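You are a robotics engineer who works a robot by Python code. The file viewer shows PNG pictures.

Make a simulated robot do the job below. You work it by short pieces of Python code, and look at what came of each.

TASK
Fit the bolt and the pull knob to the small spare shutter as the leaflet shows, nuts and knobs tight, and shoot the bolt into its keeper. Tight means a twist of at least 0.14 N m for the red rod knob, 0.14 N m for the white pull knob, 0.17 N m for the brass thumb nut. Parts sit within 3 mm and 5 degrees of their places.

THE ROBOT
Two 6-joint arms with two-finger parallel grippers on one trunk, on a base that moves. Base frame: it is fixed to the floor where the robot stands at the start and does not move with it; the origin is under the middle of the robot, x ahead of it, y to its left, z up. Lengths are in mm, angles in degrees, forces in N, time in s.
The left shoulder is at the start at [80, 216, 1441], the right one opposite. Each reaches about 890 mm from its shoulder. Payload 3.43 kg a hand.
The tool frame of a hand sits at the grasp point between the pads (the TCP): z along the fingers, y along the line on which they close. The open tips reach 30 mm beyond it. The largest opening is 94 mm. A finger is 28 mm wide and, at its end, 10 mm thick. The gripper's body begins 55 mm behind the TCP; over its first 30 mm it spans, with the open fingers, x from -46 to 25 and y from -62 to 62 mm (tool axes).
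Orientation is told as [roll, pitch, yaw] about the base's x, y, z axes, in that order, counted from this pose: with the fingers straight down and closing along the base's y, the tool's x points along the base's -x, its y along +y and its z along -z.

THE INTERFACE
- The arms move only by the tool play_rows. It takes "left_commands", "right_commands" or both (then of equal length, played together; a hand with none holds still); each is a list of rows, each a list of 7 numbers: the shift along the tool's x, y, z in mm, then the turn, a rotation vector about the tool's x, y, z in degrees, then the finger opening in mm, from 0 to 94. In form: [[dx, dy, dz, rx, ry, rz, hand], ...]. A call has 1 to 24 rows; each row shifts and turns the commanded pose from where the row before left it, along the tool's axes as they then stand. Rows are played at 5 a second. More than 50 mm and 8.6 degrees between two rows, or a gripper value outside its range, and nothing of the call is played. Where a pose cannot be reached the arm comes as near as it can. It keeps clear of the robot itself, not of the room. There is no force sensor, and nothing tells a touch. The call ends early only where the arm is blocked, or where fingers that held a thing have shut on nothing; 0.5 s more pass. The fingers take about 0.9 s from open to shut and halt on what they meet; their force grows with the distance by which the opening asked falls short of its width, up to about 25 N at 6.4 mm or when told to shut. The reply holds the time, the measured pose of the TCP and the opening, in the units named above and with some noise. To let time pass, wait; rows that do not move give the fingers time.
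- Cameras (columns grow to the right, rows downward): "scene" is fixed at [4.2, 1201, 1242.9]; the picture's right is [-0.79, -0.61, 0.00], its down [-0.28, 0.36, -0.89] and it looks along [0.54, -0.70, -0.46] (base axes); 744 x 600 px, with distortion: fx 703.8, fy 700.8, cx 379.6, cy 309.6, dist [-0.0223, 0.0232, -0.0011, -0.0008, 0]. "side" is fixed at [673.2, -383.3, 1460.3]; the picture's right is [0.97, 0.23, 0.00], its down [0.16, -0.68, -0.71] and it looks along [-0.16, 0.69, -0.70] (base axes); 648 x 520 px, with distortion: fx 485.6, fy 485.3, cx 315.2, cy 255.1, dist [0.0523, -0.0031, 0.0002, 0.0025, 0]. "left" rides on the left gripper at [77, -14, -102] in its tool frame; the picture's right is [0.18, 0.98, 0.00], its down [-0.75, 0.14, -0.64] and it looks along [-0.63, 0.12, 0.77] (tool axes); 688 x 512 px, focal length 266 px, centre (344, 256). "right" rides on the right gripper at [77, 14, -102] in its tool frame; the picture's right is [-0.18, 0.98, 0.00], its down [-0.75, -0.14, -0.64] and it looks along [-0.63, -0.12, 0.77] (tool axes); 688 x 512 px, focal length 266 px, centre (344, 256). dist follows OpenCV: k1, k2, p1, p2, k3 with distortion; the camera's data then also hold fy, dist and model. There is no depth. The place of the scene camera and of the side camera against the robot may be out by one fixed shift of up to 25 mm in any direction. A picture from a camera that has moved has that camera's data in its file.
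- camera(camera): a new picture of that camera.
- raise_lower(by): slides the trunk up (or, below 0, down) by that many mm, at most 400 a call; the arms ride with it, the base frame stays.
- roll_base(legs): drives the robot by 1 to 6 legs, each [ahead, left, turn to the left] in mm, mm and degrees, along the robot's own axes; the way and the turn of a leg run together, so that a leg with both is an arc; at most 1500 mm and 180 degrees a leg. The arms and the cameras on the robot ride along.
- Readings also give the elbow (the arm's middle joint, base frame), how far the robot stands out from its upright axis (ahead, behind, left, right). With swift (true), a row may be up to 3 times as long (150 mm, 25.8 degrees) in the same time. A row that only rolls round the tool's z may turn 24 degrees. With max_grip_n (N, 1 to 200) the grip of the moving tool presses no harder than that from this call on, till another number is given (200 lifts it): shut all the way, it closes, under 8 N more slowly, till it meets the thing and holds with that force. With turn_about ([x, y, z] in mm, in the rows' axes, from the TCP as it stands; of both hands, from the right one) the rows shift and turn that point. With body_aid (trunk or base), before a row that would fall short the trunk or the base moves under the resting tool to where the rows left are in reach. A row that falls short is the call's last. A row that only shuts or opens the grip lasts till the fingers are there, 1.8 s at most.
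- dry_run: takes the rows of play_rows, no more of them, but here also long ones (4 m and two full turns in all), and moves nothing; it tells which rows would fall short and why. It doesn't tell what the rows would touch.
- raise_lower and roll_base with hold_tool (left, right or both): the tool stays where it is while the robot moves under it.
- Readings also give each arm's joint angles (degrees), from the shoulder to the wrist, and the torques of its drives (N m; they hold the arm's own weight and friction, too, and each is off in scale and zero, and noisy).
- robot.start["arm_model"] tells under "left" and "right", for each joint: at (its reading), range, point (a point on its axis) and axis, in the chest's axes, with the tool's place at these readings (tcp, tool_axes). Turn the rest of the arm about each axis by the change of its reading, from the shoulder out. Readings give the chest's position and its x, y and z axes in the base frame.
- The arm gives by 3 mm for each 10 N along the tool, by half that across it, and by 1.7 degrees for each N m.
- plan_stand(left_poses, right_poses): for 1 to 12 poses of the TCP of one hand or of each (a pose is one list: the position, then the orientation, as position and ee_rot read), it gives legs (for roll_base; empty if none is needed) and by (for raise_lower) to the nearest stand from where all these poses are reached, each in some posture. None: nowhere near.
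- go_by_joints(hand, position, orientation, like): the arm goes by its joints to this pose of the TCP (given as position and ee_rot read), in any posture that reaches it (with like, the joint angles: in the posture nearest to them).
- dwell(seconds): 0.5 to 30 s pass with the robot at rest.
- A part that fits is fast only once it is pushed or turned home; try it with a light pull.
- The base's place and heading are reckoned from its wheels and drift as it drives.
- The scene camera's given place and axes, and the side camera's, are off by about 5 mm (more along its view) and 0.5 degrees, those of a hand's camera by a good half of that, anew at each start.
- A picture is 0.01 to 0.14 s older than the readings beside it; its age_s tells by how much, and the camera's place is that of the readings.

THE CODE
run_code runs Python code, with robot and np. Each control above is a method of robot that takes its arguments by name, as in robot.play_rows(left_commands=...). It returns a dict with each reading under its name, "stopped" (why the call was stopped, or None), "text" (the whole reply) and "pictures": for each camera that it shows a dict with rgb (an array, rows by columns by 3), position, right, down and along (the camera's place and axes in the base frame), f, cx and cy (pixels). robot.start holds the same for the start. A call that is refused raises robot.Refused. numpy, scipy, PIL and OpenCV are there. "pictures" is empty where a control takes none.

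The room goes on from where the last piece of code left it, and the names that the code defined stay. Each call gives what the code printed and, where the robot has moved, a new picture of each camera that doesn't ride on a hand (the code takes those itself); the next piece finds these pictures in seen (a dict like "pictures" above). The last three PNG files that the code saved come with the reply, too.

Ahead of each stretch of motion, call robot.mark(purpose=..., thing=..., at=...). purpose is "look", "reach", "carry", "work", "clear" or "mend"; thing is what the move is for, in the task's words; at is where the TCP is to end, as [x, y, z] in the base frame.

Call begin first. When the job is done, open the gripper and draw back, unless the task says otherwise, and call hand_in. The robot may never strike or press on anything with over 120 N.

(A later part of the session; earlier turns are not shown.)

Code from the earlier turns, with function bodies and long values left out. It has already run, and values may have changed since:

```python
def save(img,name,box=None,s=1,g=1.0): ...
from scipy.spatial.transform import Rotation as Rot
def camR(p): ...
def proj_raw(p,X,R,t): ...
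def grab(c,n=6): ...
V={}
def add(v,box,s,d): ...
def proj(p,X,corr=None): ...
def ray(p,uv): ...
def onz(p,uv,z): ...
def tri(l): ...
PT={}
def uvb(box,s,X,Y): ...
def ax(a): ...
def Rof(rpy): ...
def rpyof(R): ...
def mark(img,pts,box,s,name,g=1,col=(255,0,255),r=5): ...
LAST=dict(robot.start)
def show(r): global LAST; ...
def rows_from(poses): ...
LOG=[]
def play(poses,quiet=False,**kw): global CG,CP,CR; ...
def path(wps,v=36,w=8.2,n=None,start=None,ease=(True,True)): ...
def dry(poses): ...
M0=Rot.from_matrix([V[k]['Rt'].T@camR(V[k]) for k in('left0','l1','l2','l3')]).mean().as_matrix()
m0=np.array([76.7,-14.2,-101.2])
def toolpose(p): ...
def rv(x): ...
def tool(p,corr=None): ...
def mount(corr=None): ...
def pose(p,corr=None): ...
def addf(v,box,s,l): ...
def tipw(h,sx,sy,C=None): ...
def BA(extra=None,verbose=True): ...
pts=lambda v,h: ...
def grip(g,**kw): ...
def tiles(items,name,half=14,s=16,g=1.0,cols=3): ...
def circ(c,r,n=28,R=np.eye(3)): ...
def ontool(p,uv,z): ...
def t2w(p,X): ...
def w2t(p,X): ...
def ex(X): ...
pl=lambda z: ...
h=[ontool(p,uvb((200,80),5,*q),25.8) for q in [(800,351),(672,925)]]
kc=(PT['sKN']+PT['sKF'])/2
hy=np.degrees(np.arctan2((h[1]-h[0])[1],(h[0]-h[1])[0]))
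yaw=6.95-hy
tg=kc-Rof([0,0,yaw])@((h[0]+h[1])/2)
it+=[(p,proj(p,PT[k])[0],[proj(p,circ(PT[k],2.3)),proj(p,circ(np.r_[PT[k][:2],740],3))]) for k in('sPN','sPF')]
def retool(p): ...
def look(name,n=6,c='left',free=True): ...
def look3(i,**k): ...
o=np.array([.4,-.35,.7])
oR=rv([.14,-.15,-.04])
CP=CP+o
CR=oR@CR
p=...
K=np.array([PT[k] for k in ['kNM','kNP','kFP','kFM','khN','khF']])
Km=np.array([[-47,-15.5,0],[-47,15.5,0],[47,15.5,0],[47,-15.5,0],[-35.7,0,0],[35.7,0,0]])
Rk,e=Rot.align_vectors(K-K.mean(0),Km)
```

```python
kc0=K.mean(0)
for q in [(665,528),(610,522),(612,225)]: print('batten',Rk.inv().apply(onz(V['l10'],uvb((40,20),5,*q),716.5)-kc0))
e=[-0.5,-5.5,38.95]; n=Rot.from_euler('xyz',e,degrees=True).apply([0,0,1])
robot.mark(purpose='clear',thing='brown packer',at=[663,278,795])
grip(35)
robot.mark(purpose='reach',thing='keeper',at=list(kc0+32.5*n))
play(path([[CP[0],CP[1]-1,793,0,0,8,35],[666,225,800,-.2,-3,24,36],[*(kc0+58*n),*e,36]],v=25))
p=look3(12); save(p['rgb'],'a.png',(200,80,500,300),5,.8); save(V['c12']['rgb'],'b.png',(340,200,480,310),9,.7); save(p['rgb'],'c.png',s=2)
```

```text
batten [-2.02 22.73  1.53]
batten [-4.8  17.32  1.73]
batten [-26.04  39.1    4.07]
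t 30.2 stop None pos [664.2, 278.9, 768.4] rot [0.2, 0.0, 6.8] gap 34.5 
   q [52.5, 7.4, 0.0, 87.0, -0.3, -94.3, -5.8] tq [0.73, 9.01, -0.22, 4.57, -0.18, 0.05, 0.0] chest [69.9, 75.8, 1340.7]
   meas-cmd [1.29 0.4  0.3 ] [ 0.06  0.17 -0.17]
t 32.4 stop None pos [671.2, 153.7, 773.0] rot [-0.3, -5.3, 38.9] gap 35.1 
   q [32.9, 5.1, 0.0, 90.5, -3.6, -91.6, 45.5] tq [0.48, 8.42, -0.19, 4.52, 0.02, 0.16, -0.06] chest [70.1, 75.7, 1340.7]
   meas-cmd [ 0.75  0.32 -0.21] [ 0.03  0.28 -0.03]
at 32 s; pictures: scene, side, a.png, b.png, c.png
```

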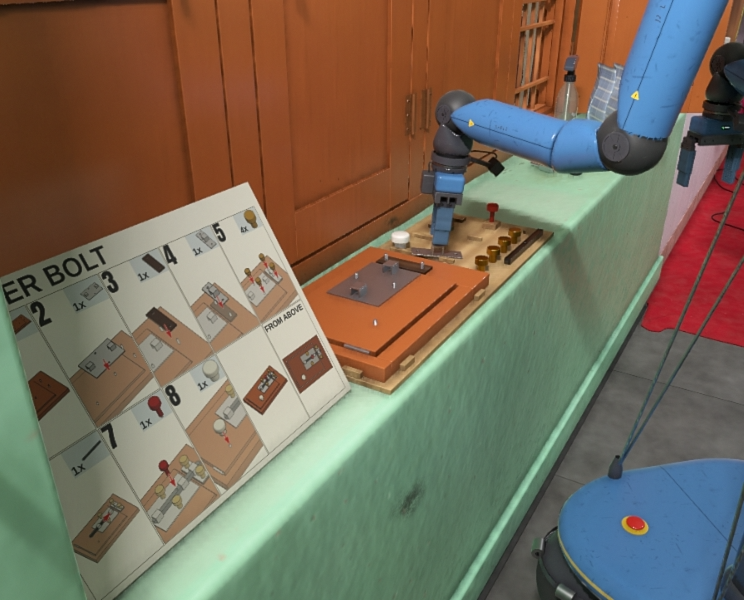

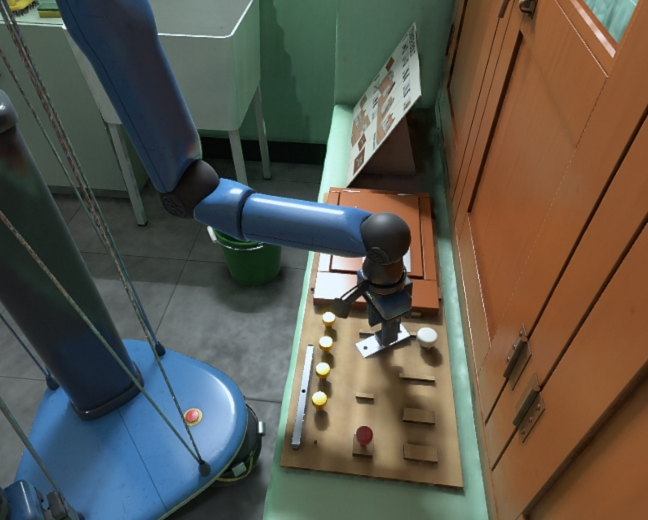

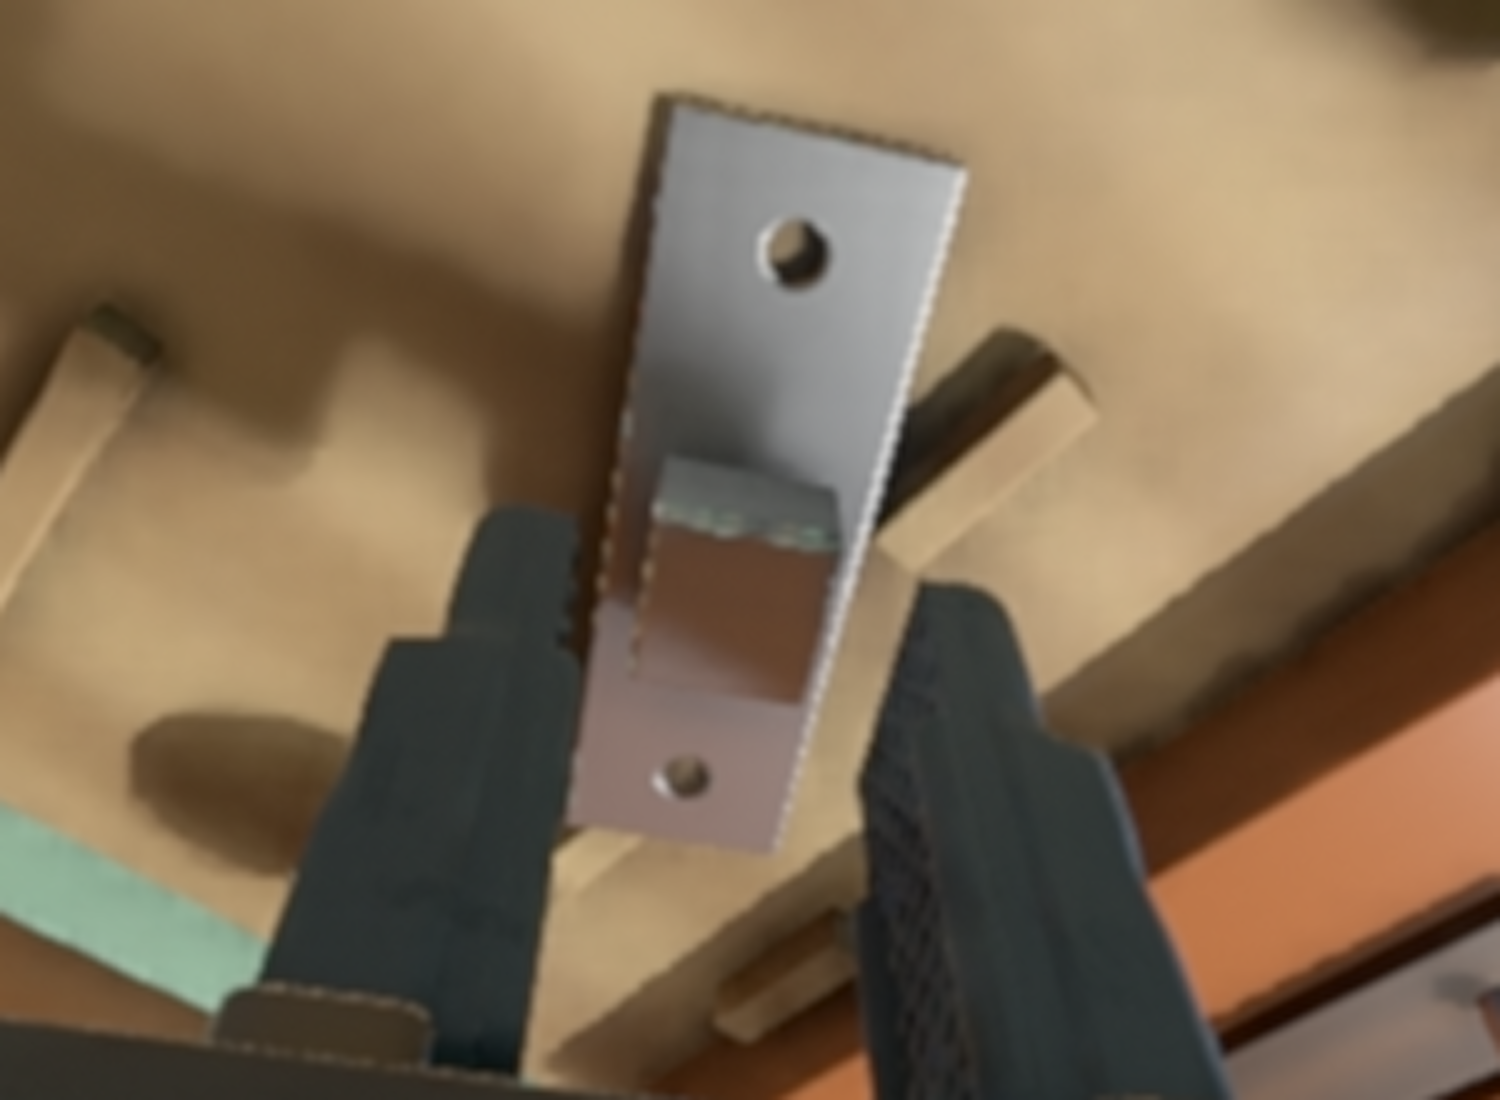

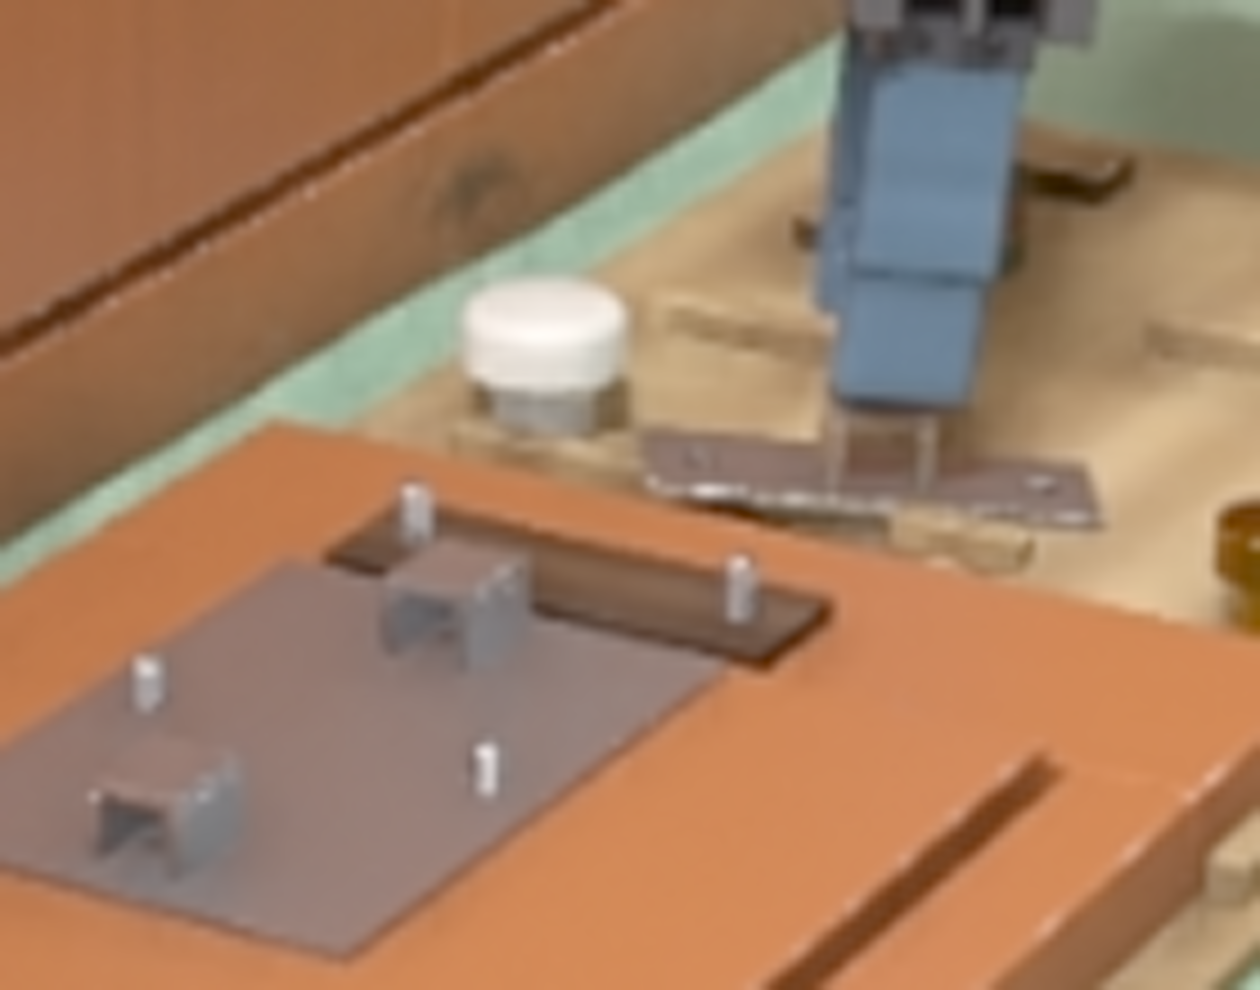

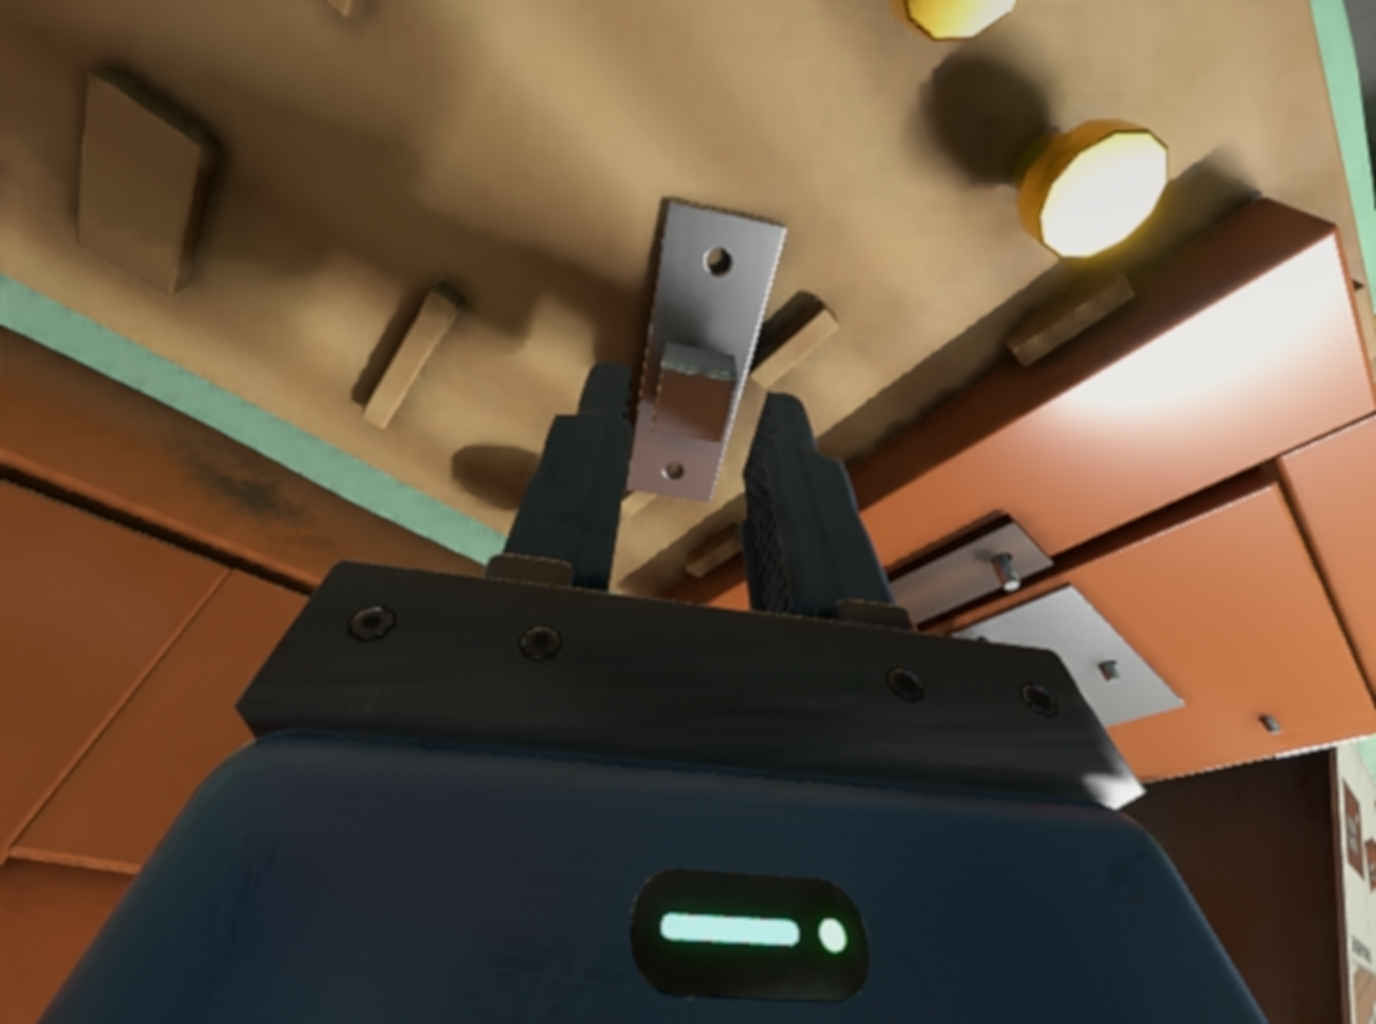

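```python
p=V['l12']
d=dict(khN=(794,253),khF=(682,778),kNM=(674,103),kNP=(968,168),kFP=(780,853),kFM=(567,822))
for k,q in d.items(): print(k,ontool(p,uvb((200,80),5,*q),58))
add('l12',(200,80),5,d); add('l12',(0,0),2,dict(n1=(1104,194),sKN=(1010,584),PNM=(1068,584),PNP=(1184,703),fNM=(1336,229)))
c=(ontool(p,uvb((200,80),5,*d['khN']),58)+ontool(p,uvb((200,80),5,*d['khF']),58))/2
tg=CP+CR@(c-[0,0,32.8]); print(tg,kc0+32.8*n)
ps=path([[*tg,*e,29]],v=8); play(ps+[(ps[-1][0],ps[-1][1],0)])
p=look3(13); save(p['rgb'],'a.png',(200,80,500,300),5,.8)
```

```text
khN [35.73  0.49 58.  ]
khF [-36.95   0.24  58.  ]
kNM [ 47.6  -14.91  58.  ]
kNP [47.45 16.8  58.  ]
kFP [-47.98  17.21  58.  ]
kFM [-48.12 -15.26  58.  ]
[672.7  155.39 748.18] [672.46 154.73 748.12]
t 34.3 stop None pos [672.5, 155.6, 748.4] rot [-0.3, -5.3, 38.8] gap 21.5 
   q [33.3, 5.6, 0.0, 85.4, -3.5, -87.1, 45.3] tq [0.33, 8.42, -0.25, 4.75, 0.0, 0.14, -0.03] chest [70.0, 75.7, 1340.7]
   meas-cmd [-0.2   0.21  0.22] [ 0.03  0.28 -0.13]
at 34 s; pictures: scene, side, a.png
```

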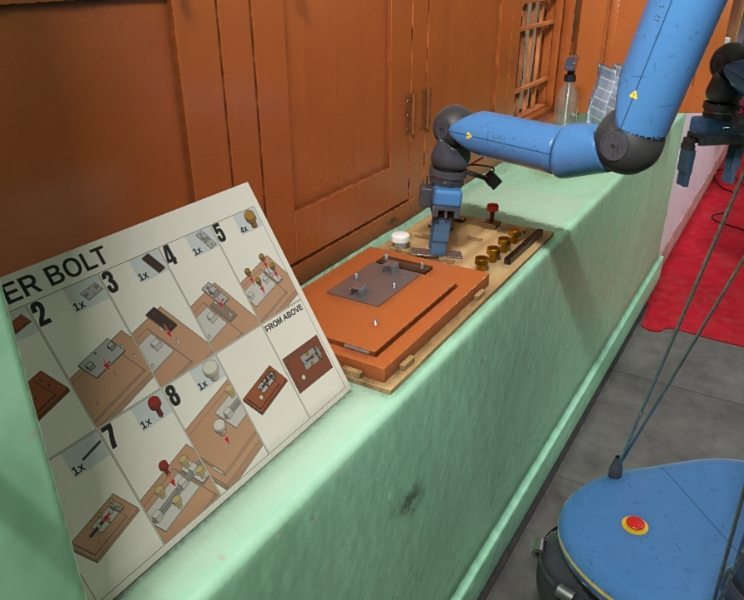

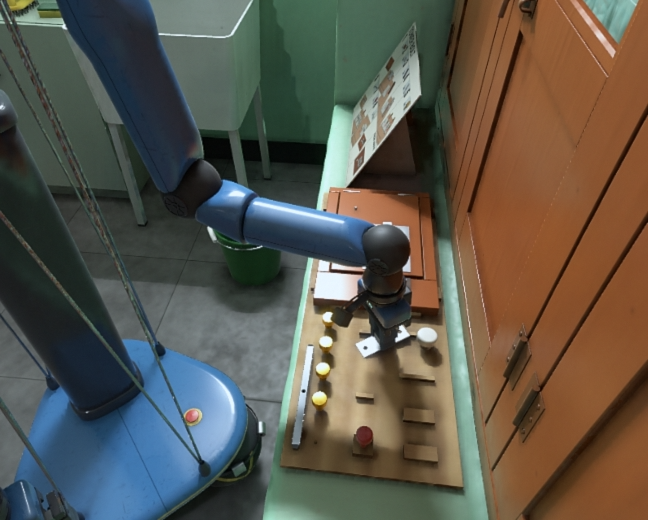

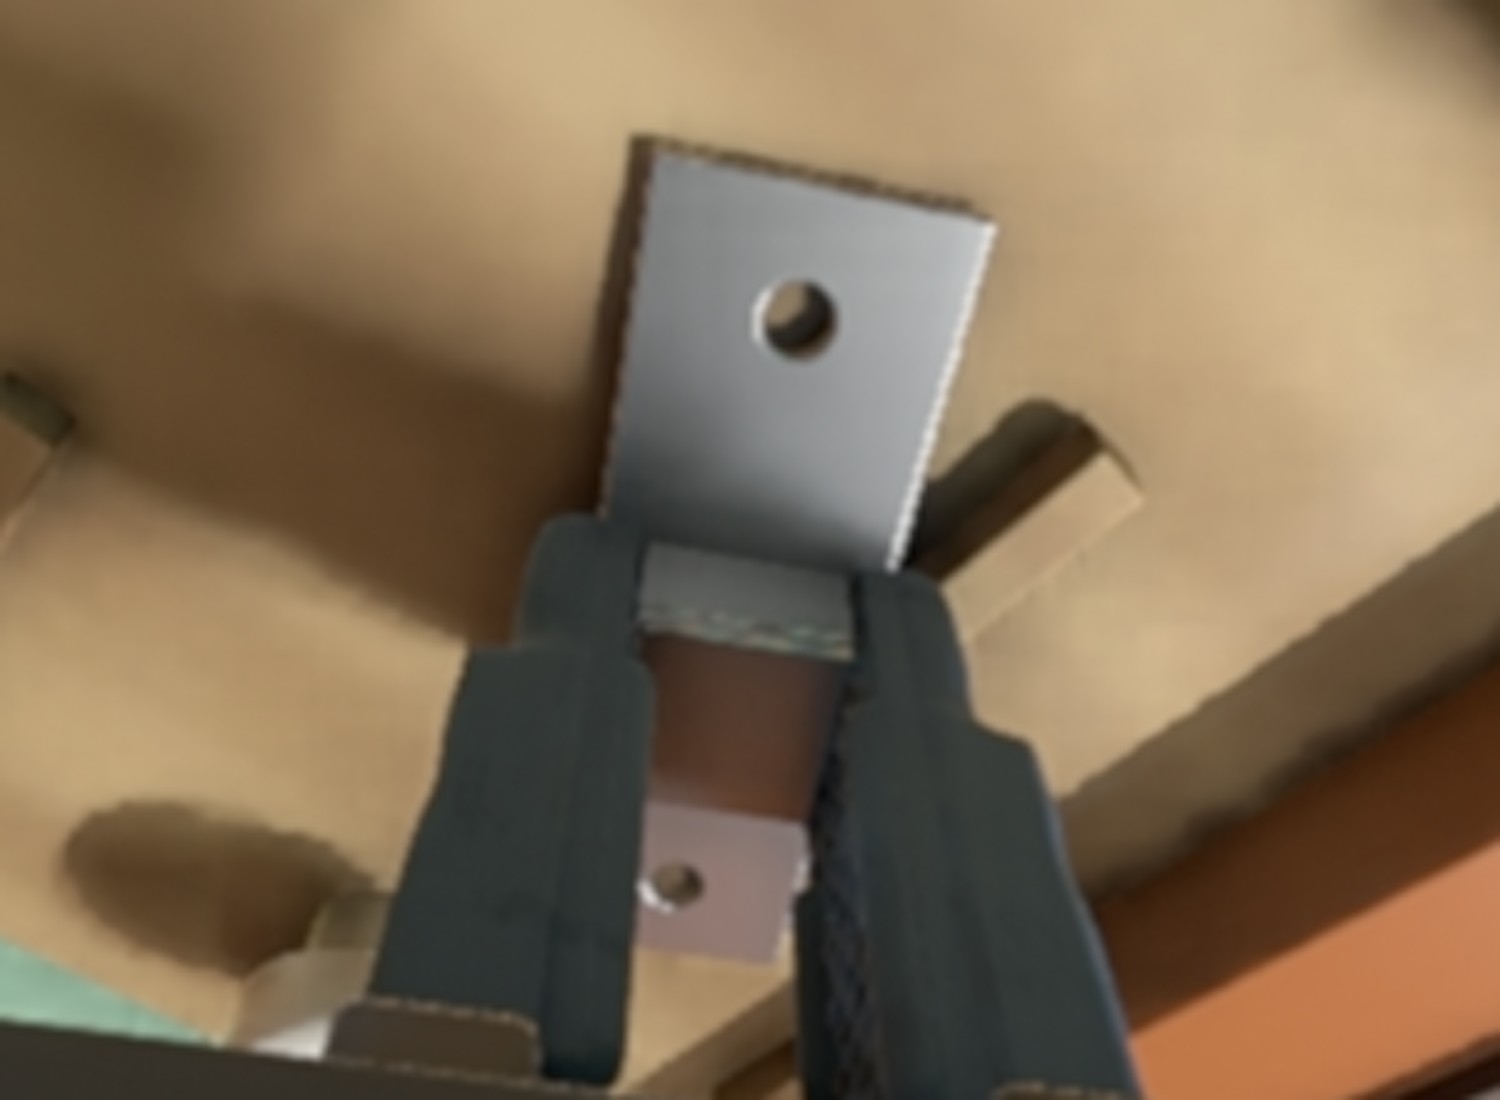

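```python
p=V['l13']
for z in (31,32,33):
    h=[ontool(p,uvb((200,80),5,*q),z) for q in [(796,319),(674,886)]]; print(z,h,np.linalg.norm(h[0]-h[1]))
h=[ontool(p,uvb((200,80),5,*q),z) for q,z in [((796,319),32.4),((674,886),31.6)]]
kc=(PT['sKN']+PT['sKF'])/2; hy=np.degrees(np.arctan2((h[1]-h[0])[1],(h[0]-h[1])[0])); yaw=6.95-hy
tg=kc-Rof([0,0,yaw])@((h[0]+h[1])/2); print(kc,hy,tg)
robot.mark(purpose='carry',thing='keeper',at=[tg[0],tg[1],772])
play(path([[CP[0]-2,CP[1],780,-.4,-4.5,37,0],[666,205,806,0,-1.5,21,0],[tg[0],tg[1]-9,802,0,0,yaw+.5,0],[tg[0]-.2,tg[1],787,0,0,yaw,0]],v=26))
p=look3(14)
print([t2w(p,x) for x in h])
it=[(V[v],proj(V[v],t2w(p,x))[0],[proj(V[v],t2w(p,circ(x,3.9))),proj(V[v],circ(PT[k],2.4))]) for x,k in zip(h,('sKN','sKF')) for v in('l14','s14','c14')]
it+=[(p,proj(p,PT[k])[0],[proj(p,circ(PT[k],2.3)),proj(p,circ(np.r_[PT[k][:2],740],3))]) for k in('sPN','sPF')]
tiles(it,'a.png',g=.7,s=13);
```

```text
31 [array([36.96, -0.68, 31.  ]), array([-34.61,  -0.51,  31.  ])] 71.57339757149528
32 [array([36.66, -0.57, 32.  ]), array([-35.46,  -0.4 ,  32.  ])] 72.12309835754321
33 [array([36.36, -0.46, 33.  ]), array([-36.31,  -0.29,  33.  ])] 72.67279914359113
[663.46 278.38 748.89] 0.06304047752646821 [664.11 278.94 780.89]
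t 36.8 stop None pos [663.7, 277.9, 787.2] rot [-0.2, -0.1, 6.8] gap 21.5 
   q [52.8, 7.6, 0.0, 90.1, 0.2, -97.6, -6.1] tq [0.67, 8.89, -0.2, 4.73, 0.02, 0.12, -0.02] chest [70.3, 75.7, 1340.7]
   meas-cmd [-0.21 -1.04  0.2 ] [-0.19 -0.12 -0.09]
[array([627.73, 273.7 , 754.64]), array([698.87, 282.31, 755.49])]
boxes [(345, 129), (354, 260), (409, 244), (320, 243), (391, 263), (372, 236), (521, 161), (456, 256)] tile 364
at 37 s; pictures: scene, side, a.png
```

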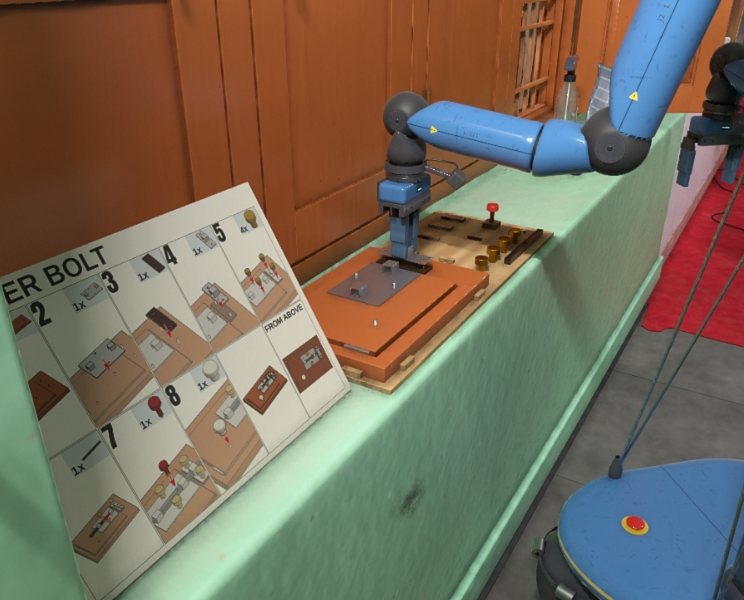

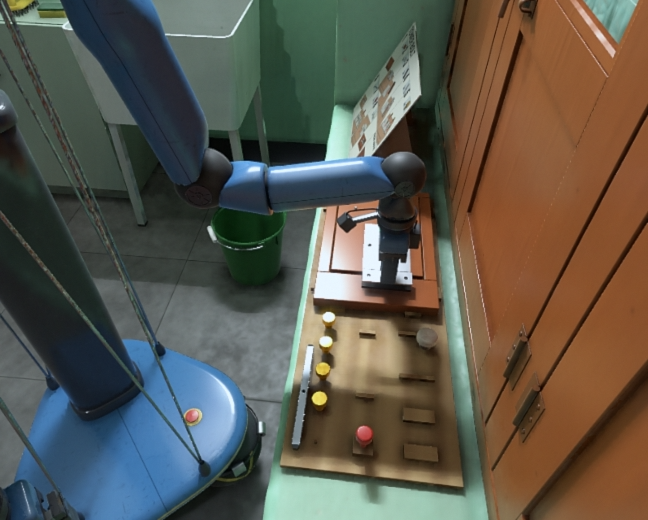

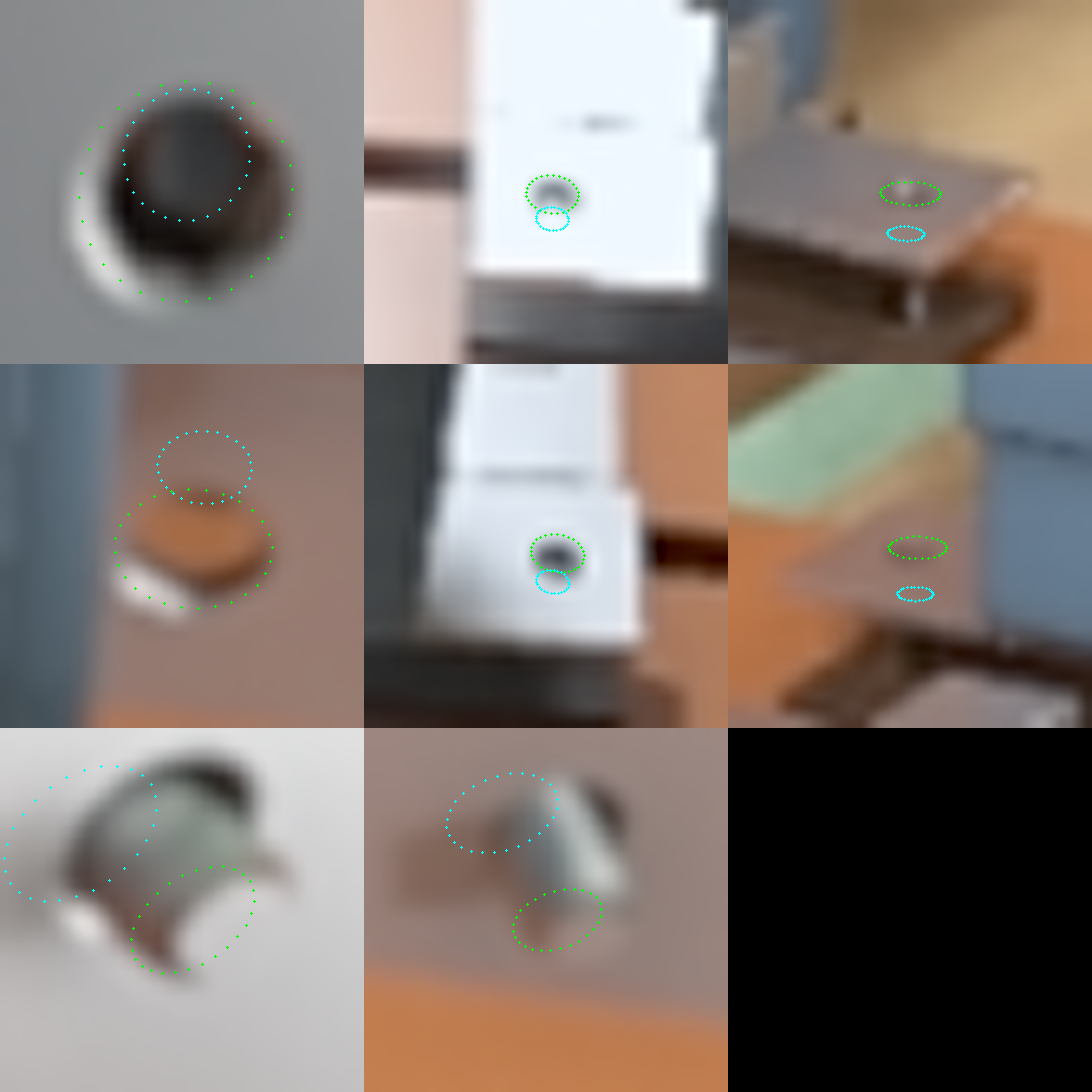

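```python
play(path([[CP[0]+.15,CP[1]+.7,784.5,0,0,yaw,0],[CP[0]+.15,CP[1]+.6,771.0,0,0.2,yaw,0]],v=4))
p=look3(15); save(p['rgb'],'a.png',(200,80,500,300),5,.8); save(V['s15']['rgb'],'b.png',(345,240,430,310),13,.8)
```

```text
t 38.1 stop None pos [664.6, 280.3, 774.1] rot [-0.2, 0.2, 6.9] gap 21.5 
   q [52.9, 7.9, 0.0, 87.0, 0.2, -95.2, -6.1] tq [0.28, 7.72, -0.24, 3.33, 0.11, 0.57, -0.03] chest [69.4, 75.5, 1340.8]
   meas-cmd [0.54 0.76 3.1 ] [-0.2  -0.02  0.01]
at 38 s; pictures: scene, side, a.png, b.png
```

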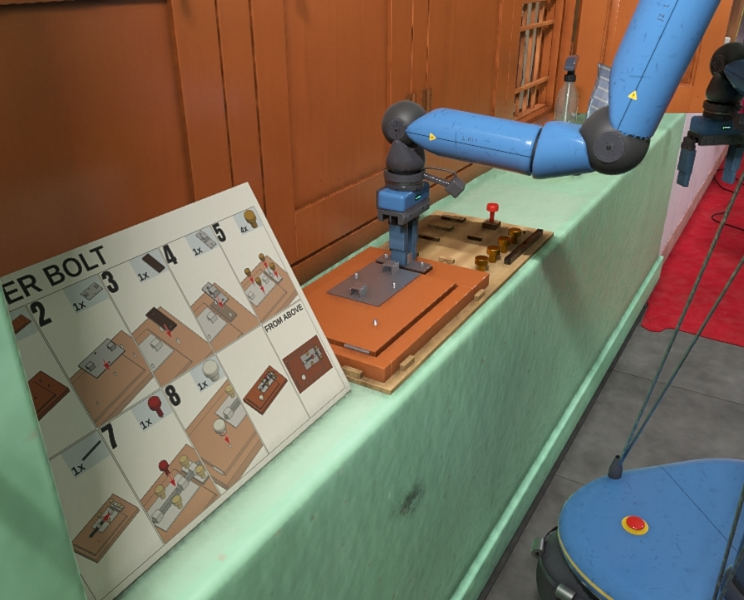

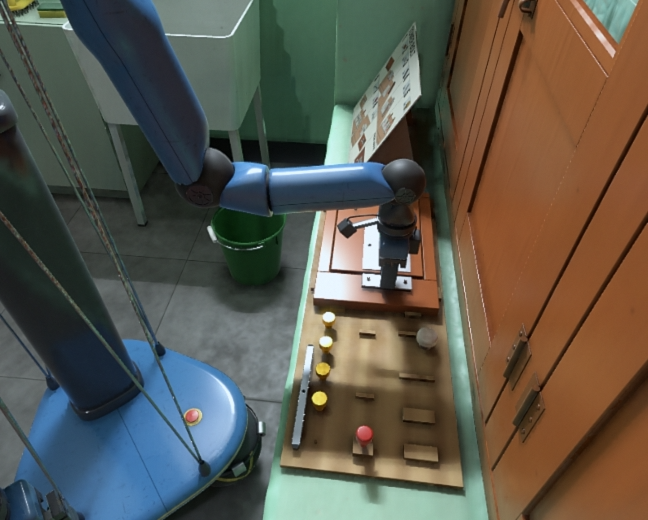

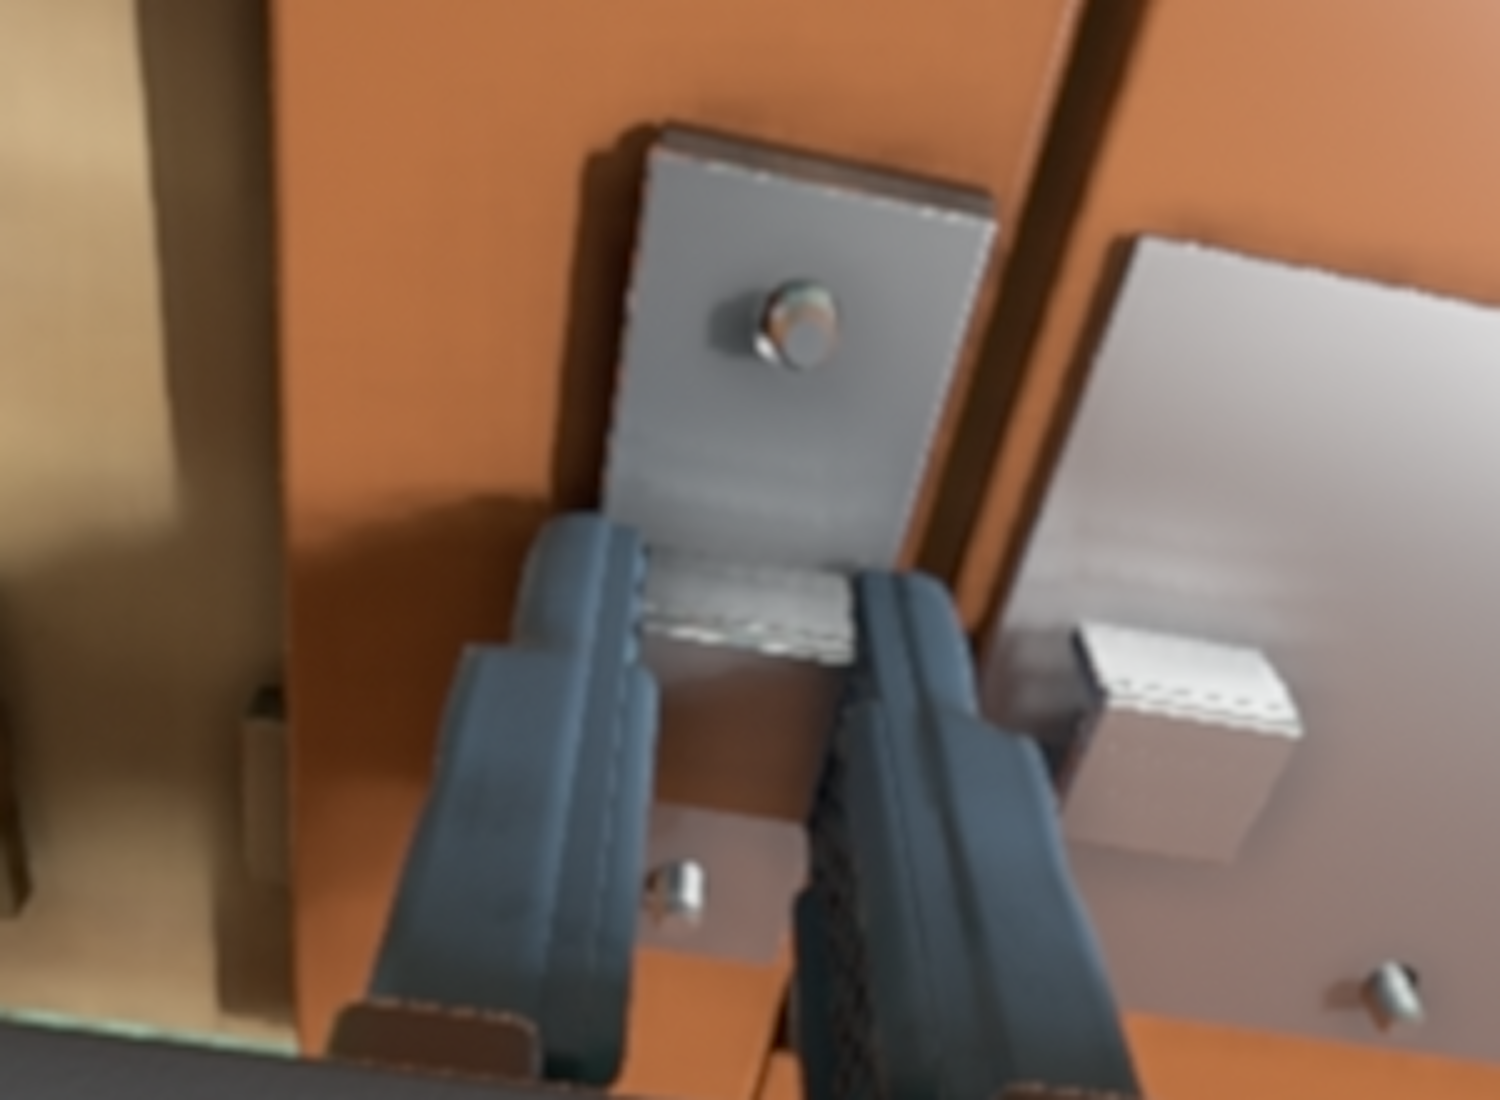

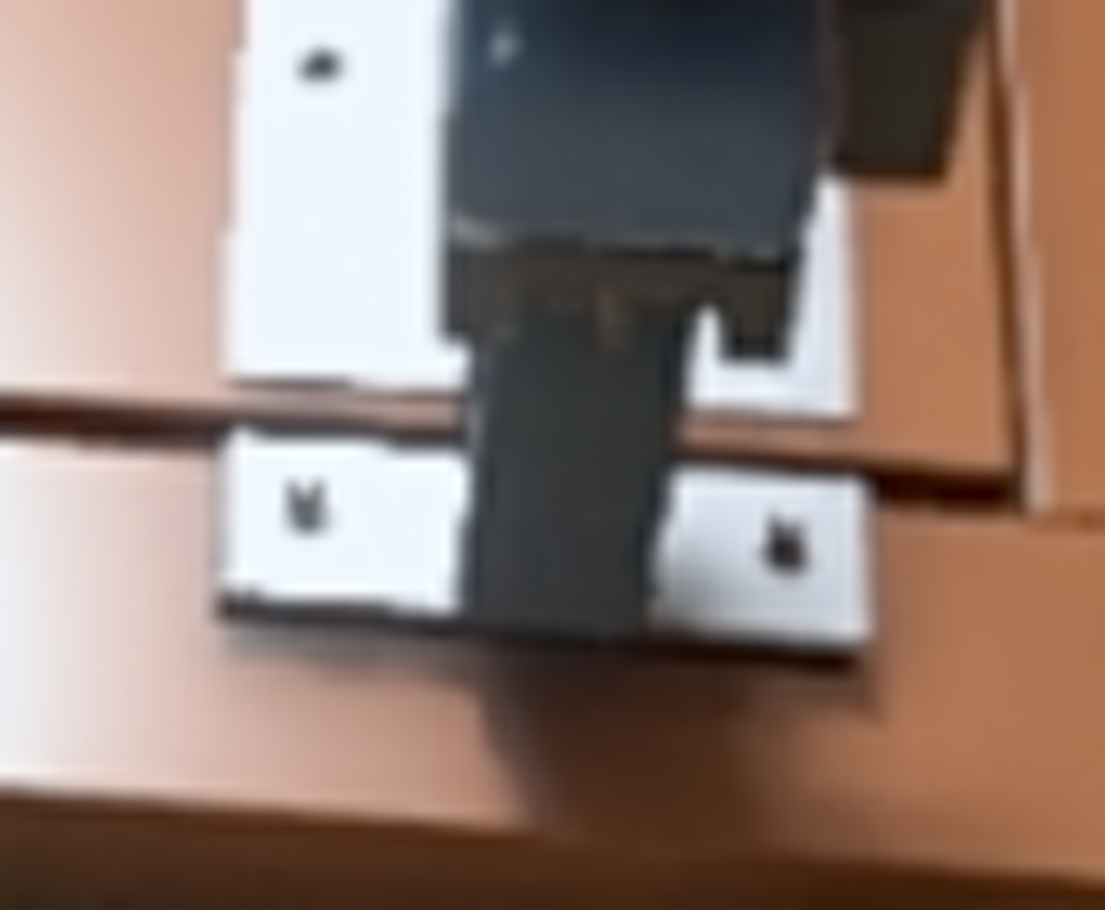

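```python
V['l15']['free']=False; retool(V['l15'])
def nutmodel(p,c,r=12,hh=12,rs=7,H=27.3,ph=0):
    c=np.array(c); return [proj(p,circ(c,r,12,rv([0,0,ph]))),proj(p,circ(c-[0,0,hh],r,36)),proj(p,circ(c-[0,0,H],rs,24))]
it=[(V[v],proj(V[v],PT[k]-[0,0,8])[0],nutmodel(V[v],PT[k])) for v,k in [('l12','n1'),('l3','n4'),('l4','n3'),('l4','n4'),('l2','n4'),('left0','n2')]]
tiles(it,'a.png',half=46,s=5)
tiles([(V[v],proj(V[v],PT[k]-[0,0,12])[0],nutmodel(V[v],PT[k])) for v,k in [('scene0','n2'),('scene0','n4'),('side0','n4')]],'b.png',half=14,s=16,g=.7);
```

```text
boxes [(494, 47), (419, 120), (397, 228), (447, 153), (166, -11), (78, 85)] tile 460
boxes [(479, 239), (500, 221), (305, 388)] tile 448
at 38 s; pictures: a.png, b.png
```

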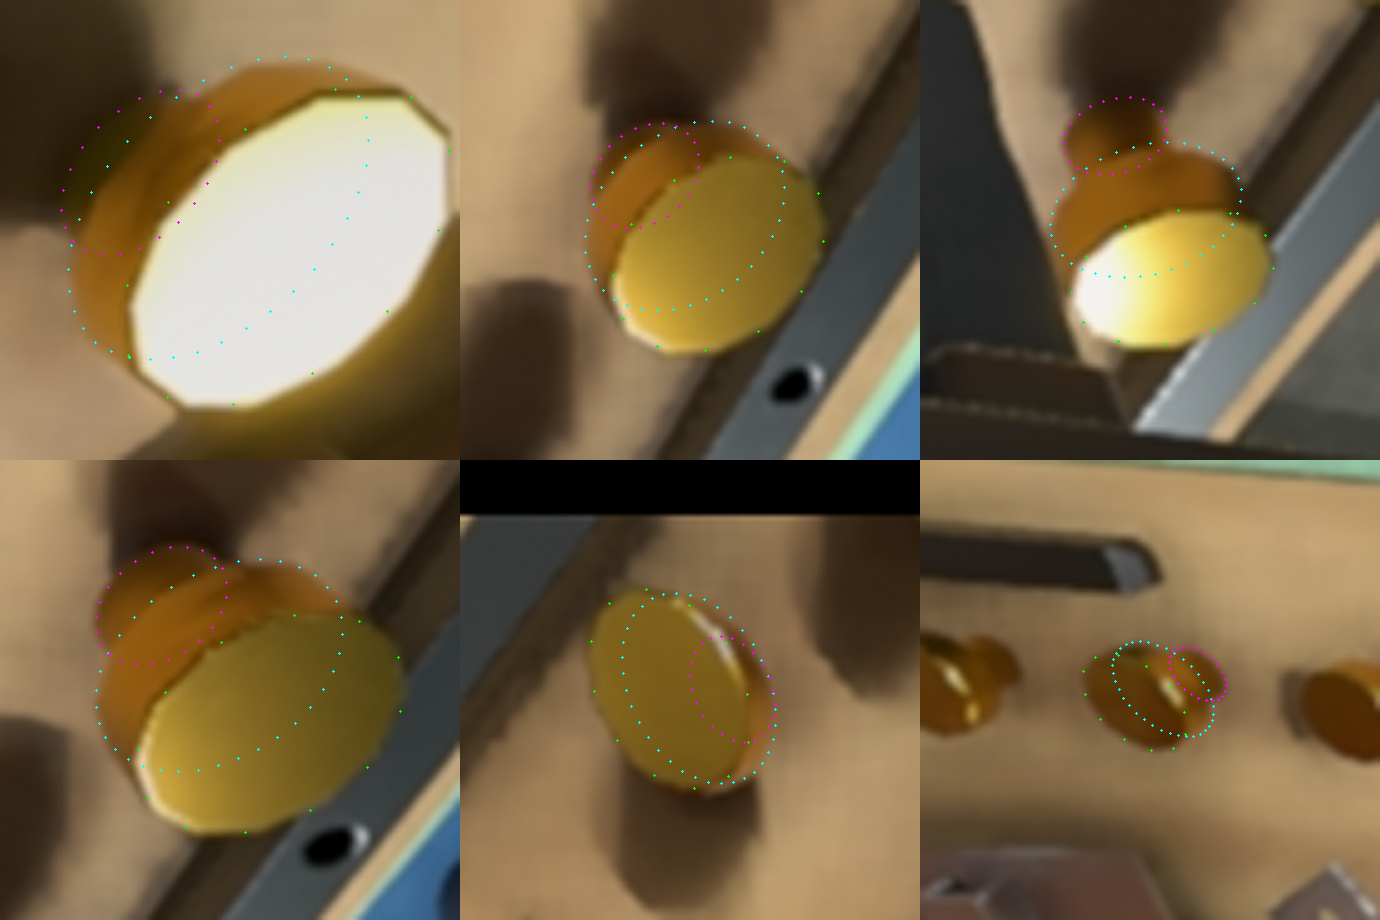

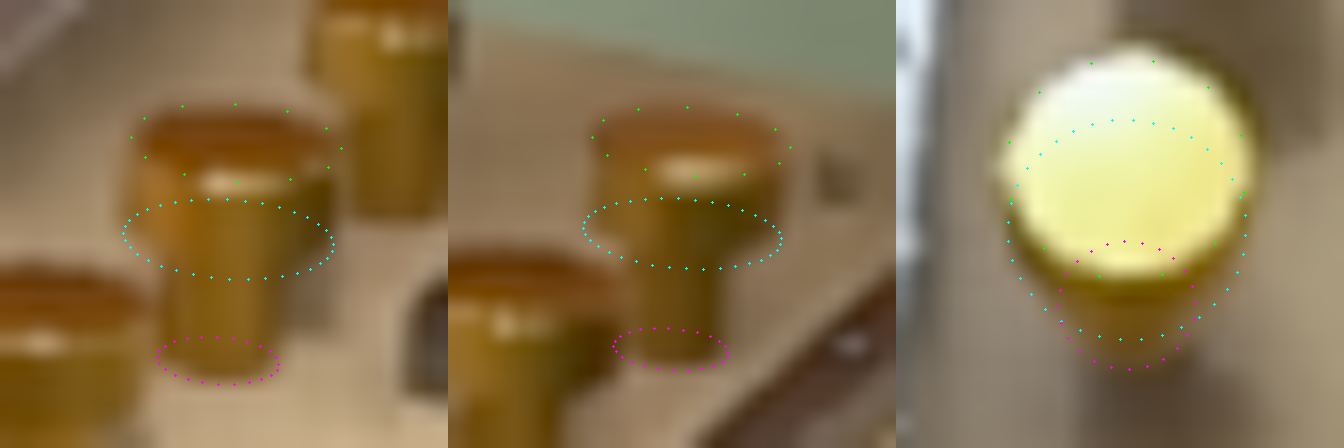

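```python
def phase(p,box,s,qs,z,n=12):
    X=np.array([onz(p,uvb(box,s,*q),z) for q in qs])[:,:2]
    a=np.linalg.lstsq(np.c_[2*X,np.ones(len(X))],(X**2).sum(1),rcond=None)[0]; c=a[:2]
    an=np.arctan2(*(X-c).T[::-1]); print('centre',c,'r',np.sqrt(a[2]+c@c),np.degrees(an)%(360/n)); return c,np.degrees(np.angle(np.exp(1j*n*an).mean()))/n
c,ph=phase(V['l12'],(494,47),5,[(315,95),(402,93),(450,138),(445,213),(322,368),(248,406),(181,406),(138,368),(131,305)],735.7); print(ph)
robot.mark(purpose='clear',thing='keeper',at=[664,279,798])
play([(CP+[0,0,1.5],CR.copy(),31)])
yw=ph+15+30
robot.mark(purpose='reach',thing='brass thumb nut',at=[*PT['n1'][:2],757.5])
play(path([[CP[0]-1,CP[1]-1,797,0,0,8,34],[620,225,806,0,0,yw/2+4,38],[PT['n1'][0]+2,PT['n1'][1]+3,794,0,0,yw-1,38],[*PT['n1'][:2],776,0,0,yw,38]],v=28))
p=look3(16); tiles([(p,proj(p,PT['n1'])[0],nutmodel(p,PT['n1'],ph=ph))],'a.png',half=50,s=9,cols=1); save(p['rgb'],'b.png',s=2)
```

```text
centre [571.6  169.55] r 12.002508474061973 [8.06 6.18 5.88 7.01 2.74 4.87 6.53 6.46 7.36]
6.146629241793943
t 38.9 stop None pos [665.2, 280.0, 771.3] rot [-0.2, 0.2, 6.9] gap 30.8 
   q [52.9, 7.9, 0.0, 86.9, 0.2, -95.0, -6.1] tq [0.3, 8.6, -0.2, 4.82, -0.02, 0.04, 0.01] chest [70.3, 75.7, 1340.6]
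   meas-cmd [ 1.14  0.46 -1.2 ] [-0.2  -0.02  0.01]
t 41.6 stop None pos [571.8, 170.4, 777.6] rot [0.2, 0.0, 51.1] gap 37.5 
   q [36.1, -8.4, 0.0, 106.0, -0.1, -97.7, 54.8] tq [0.1, 5.37, -0.13, 4.4, 0.04, 0.01, -0.04] chest [70.0, 75.7, 1340.7]
   meas-cmd [-0.04  1.27  1.6 ] [ 0.13  0.16 -0.05]
boxes [(295, 152)] tile 900
at 42 s; pictures: scene, side, a.png, b.png
```

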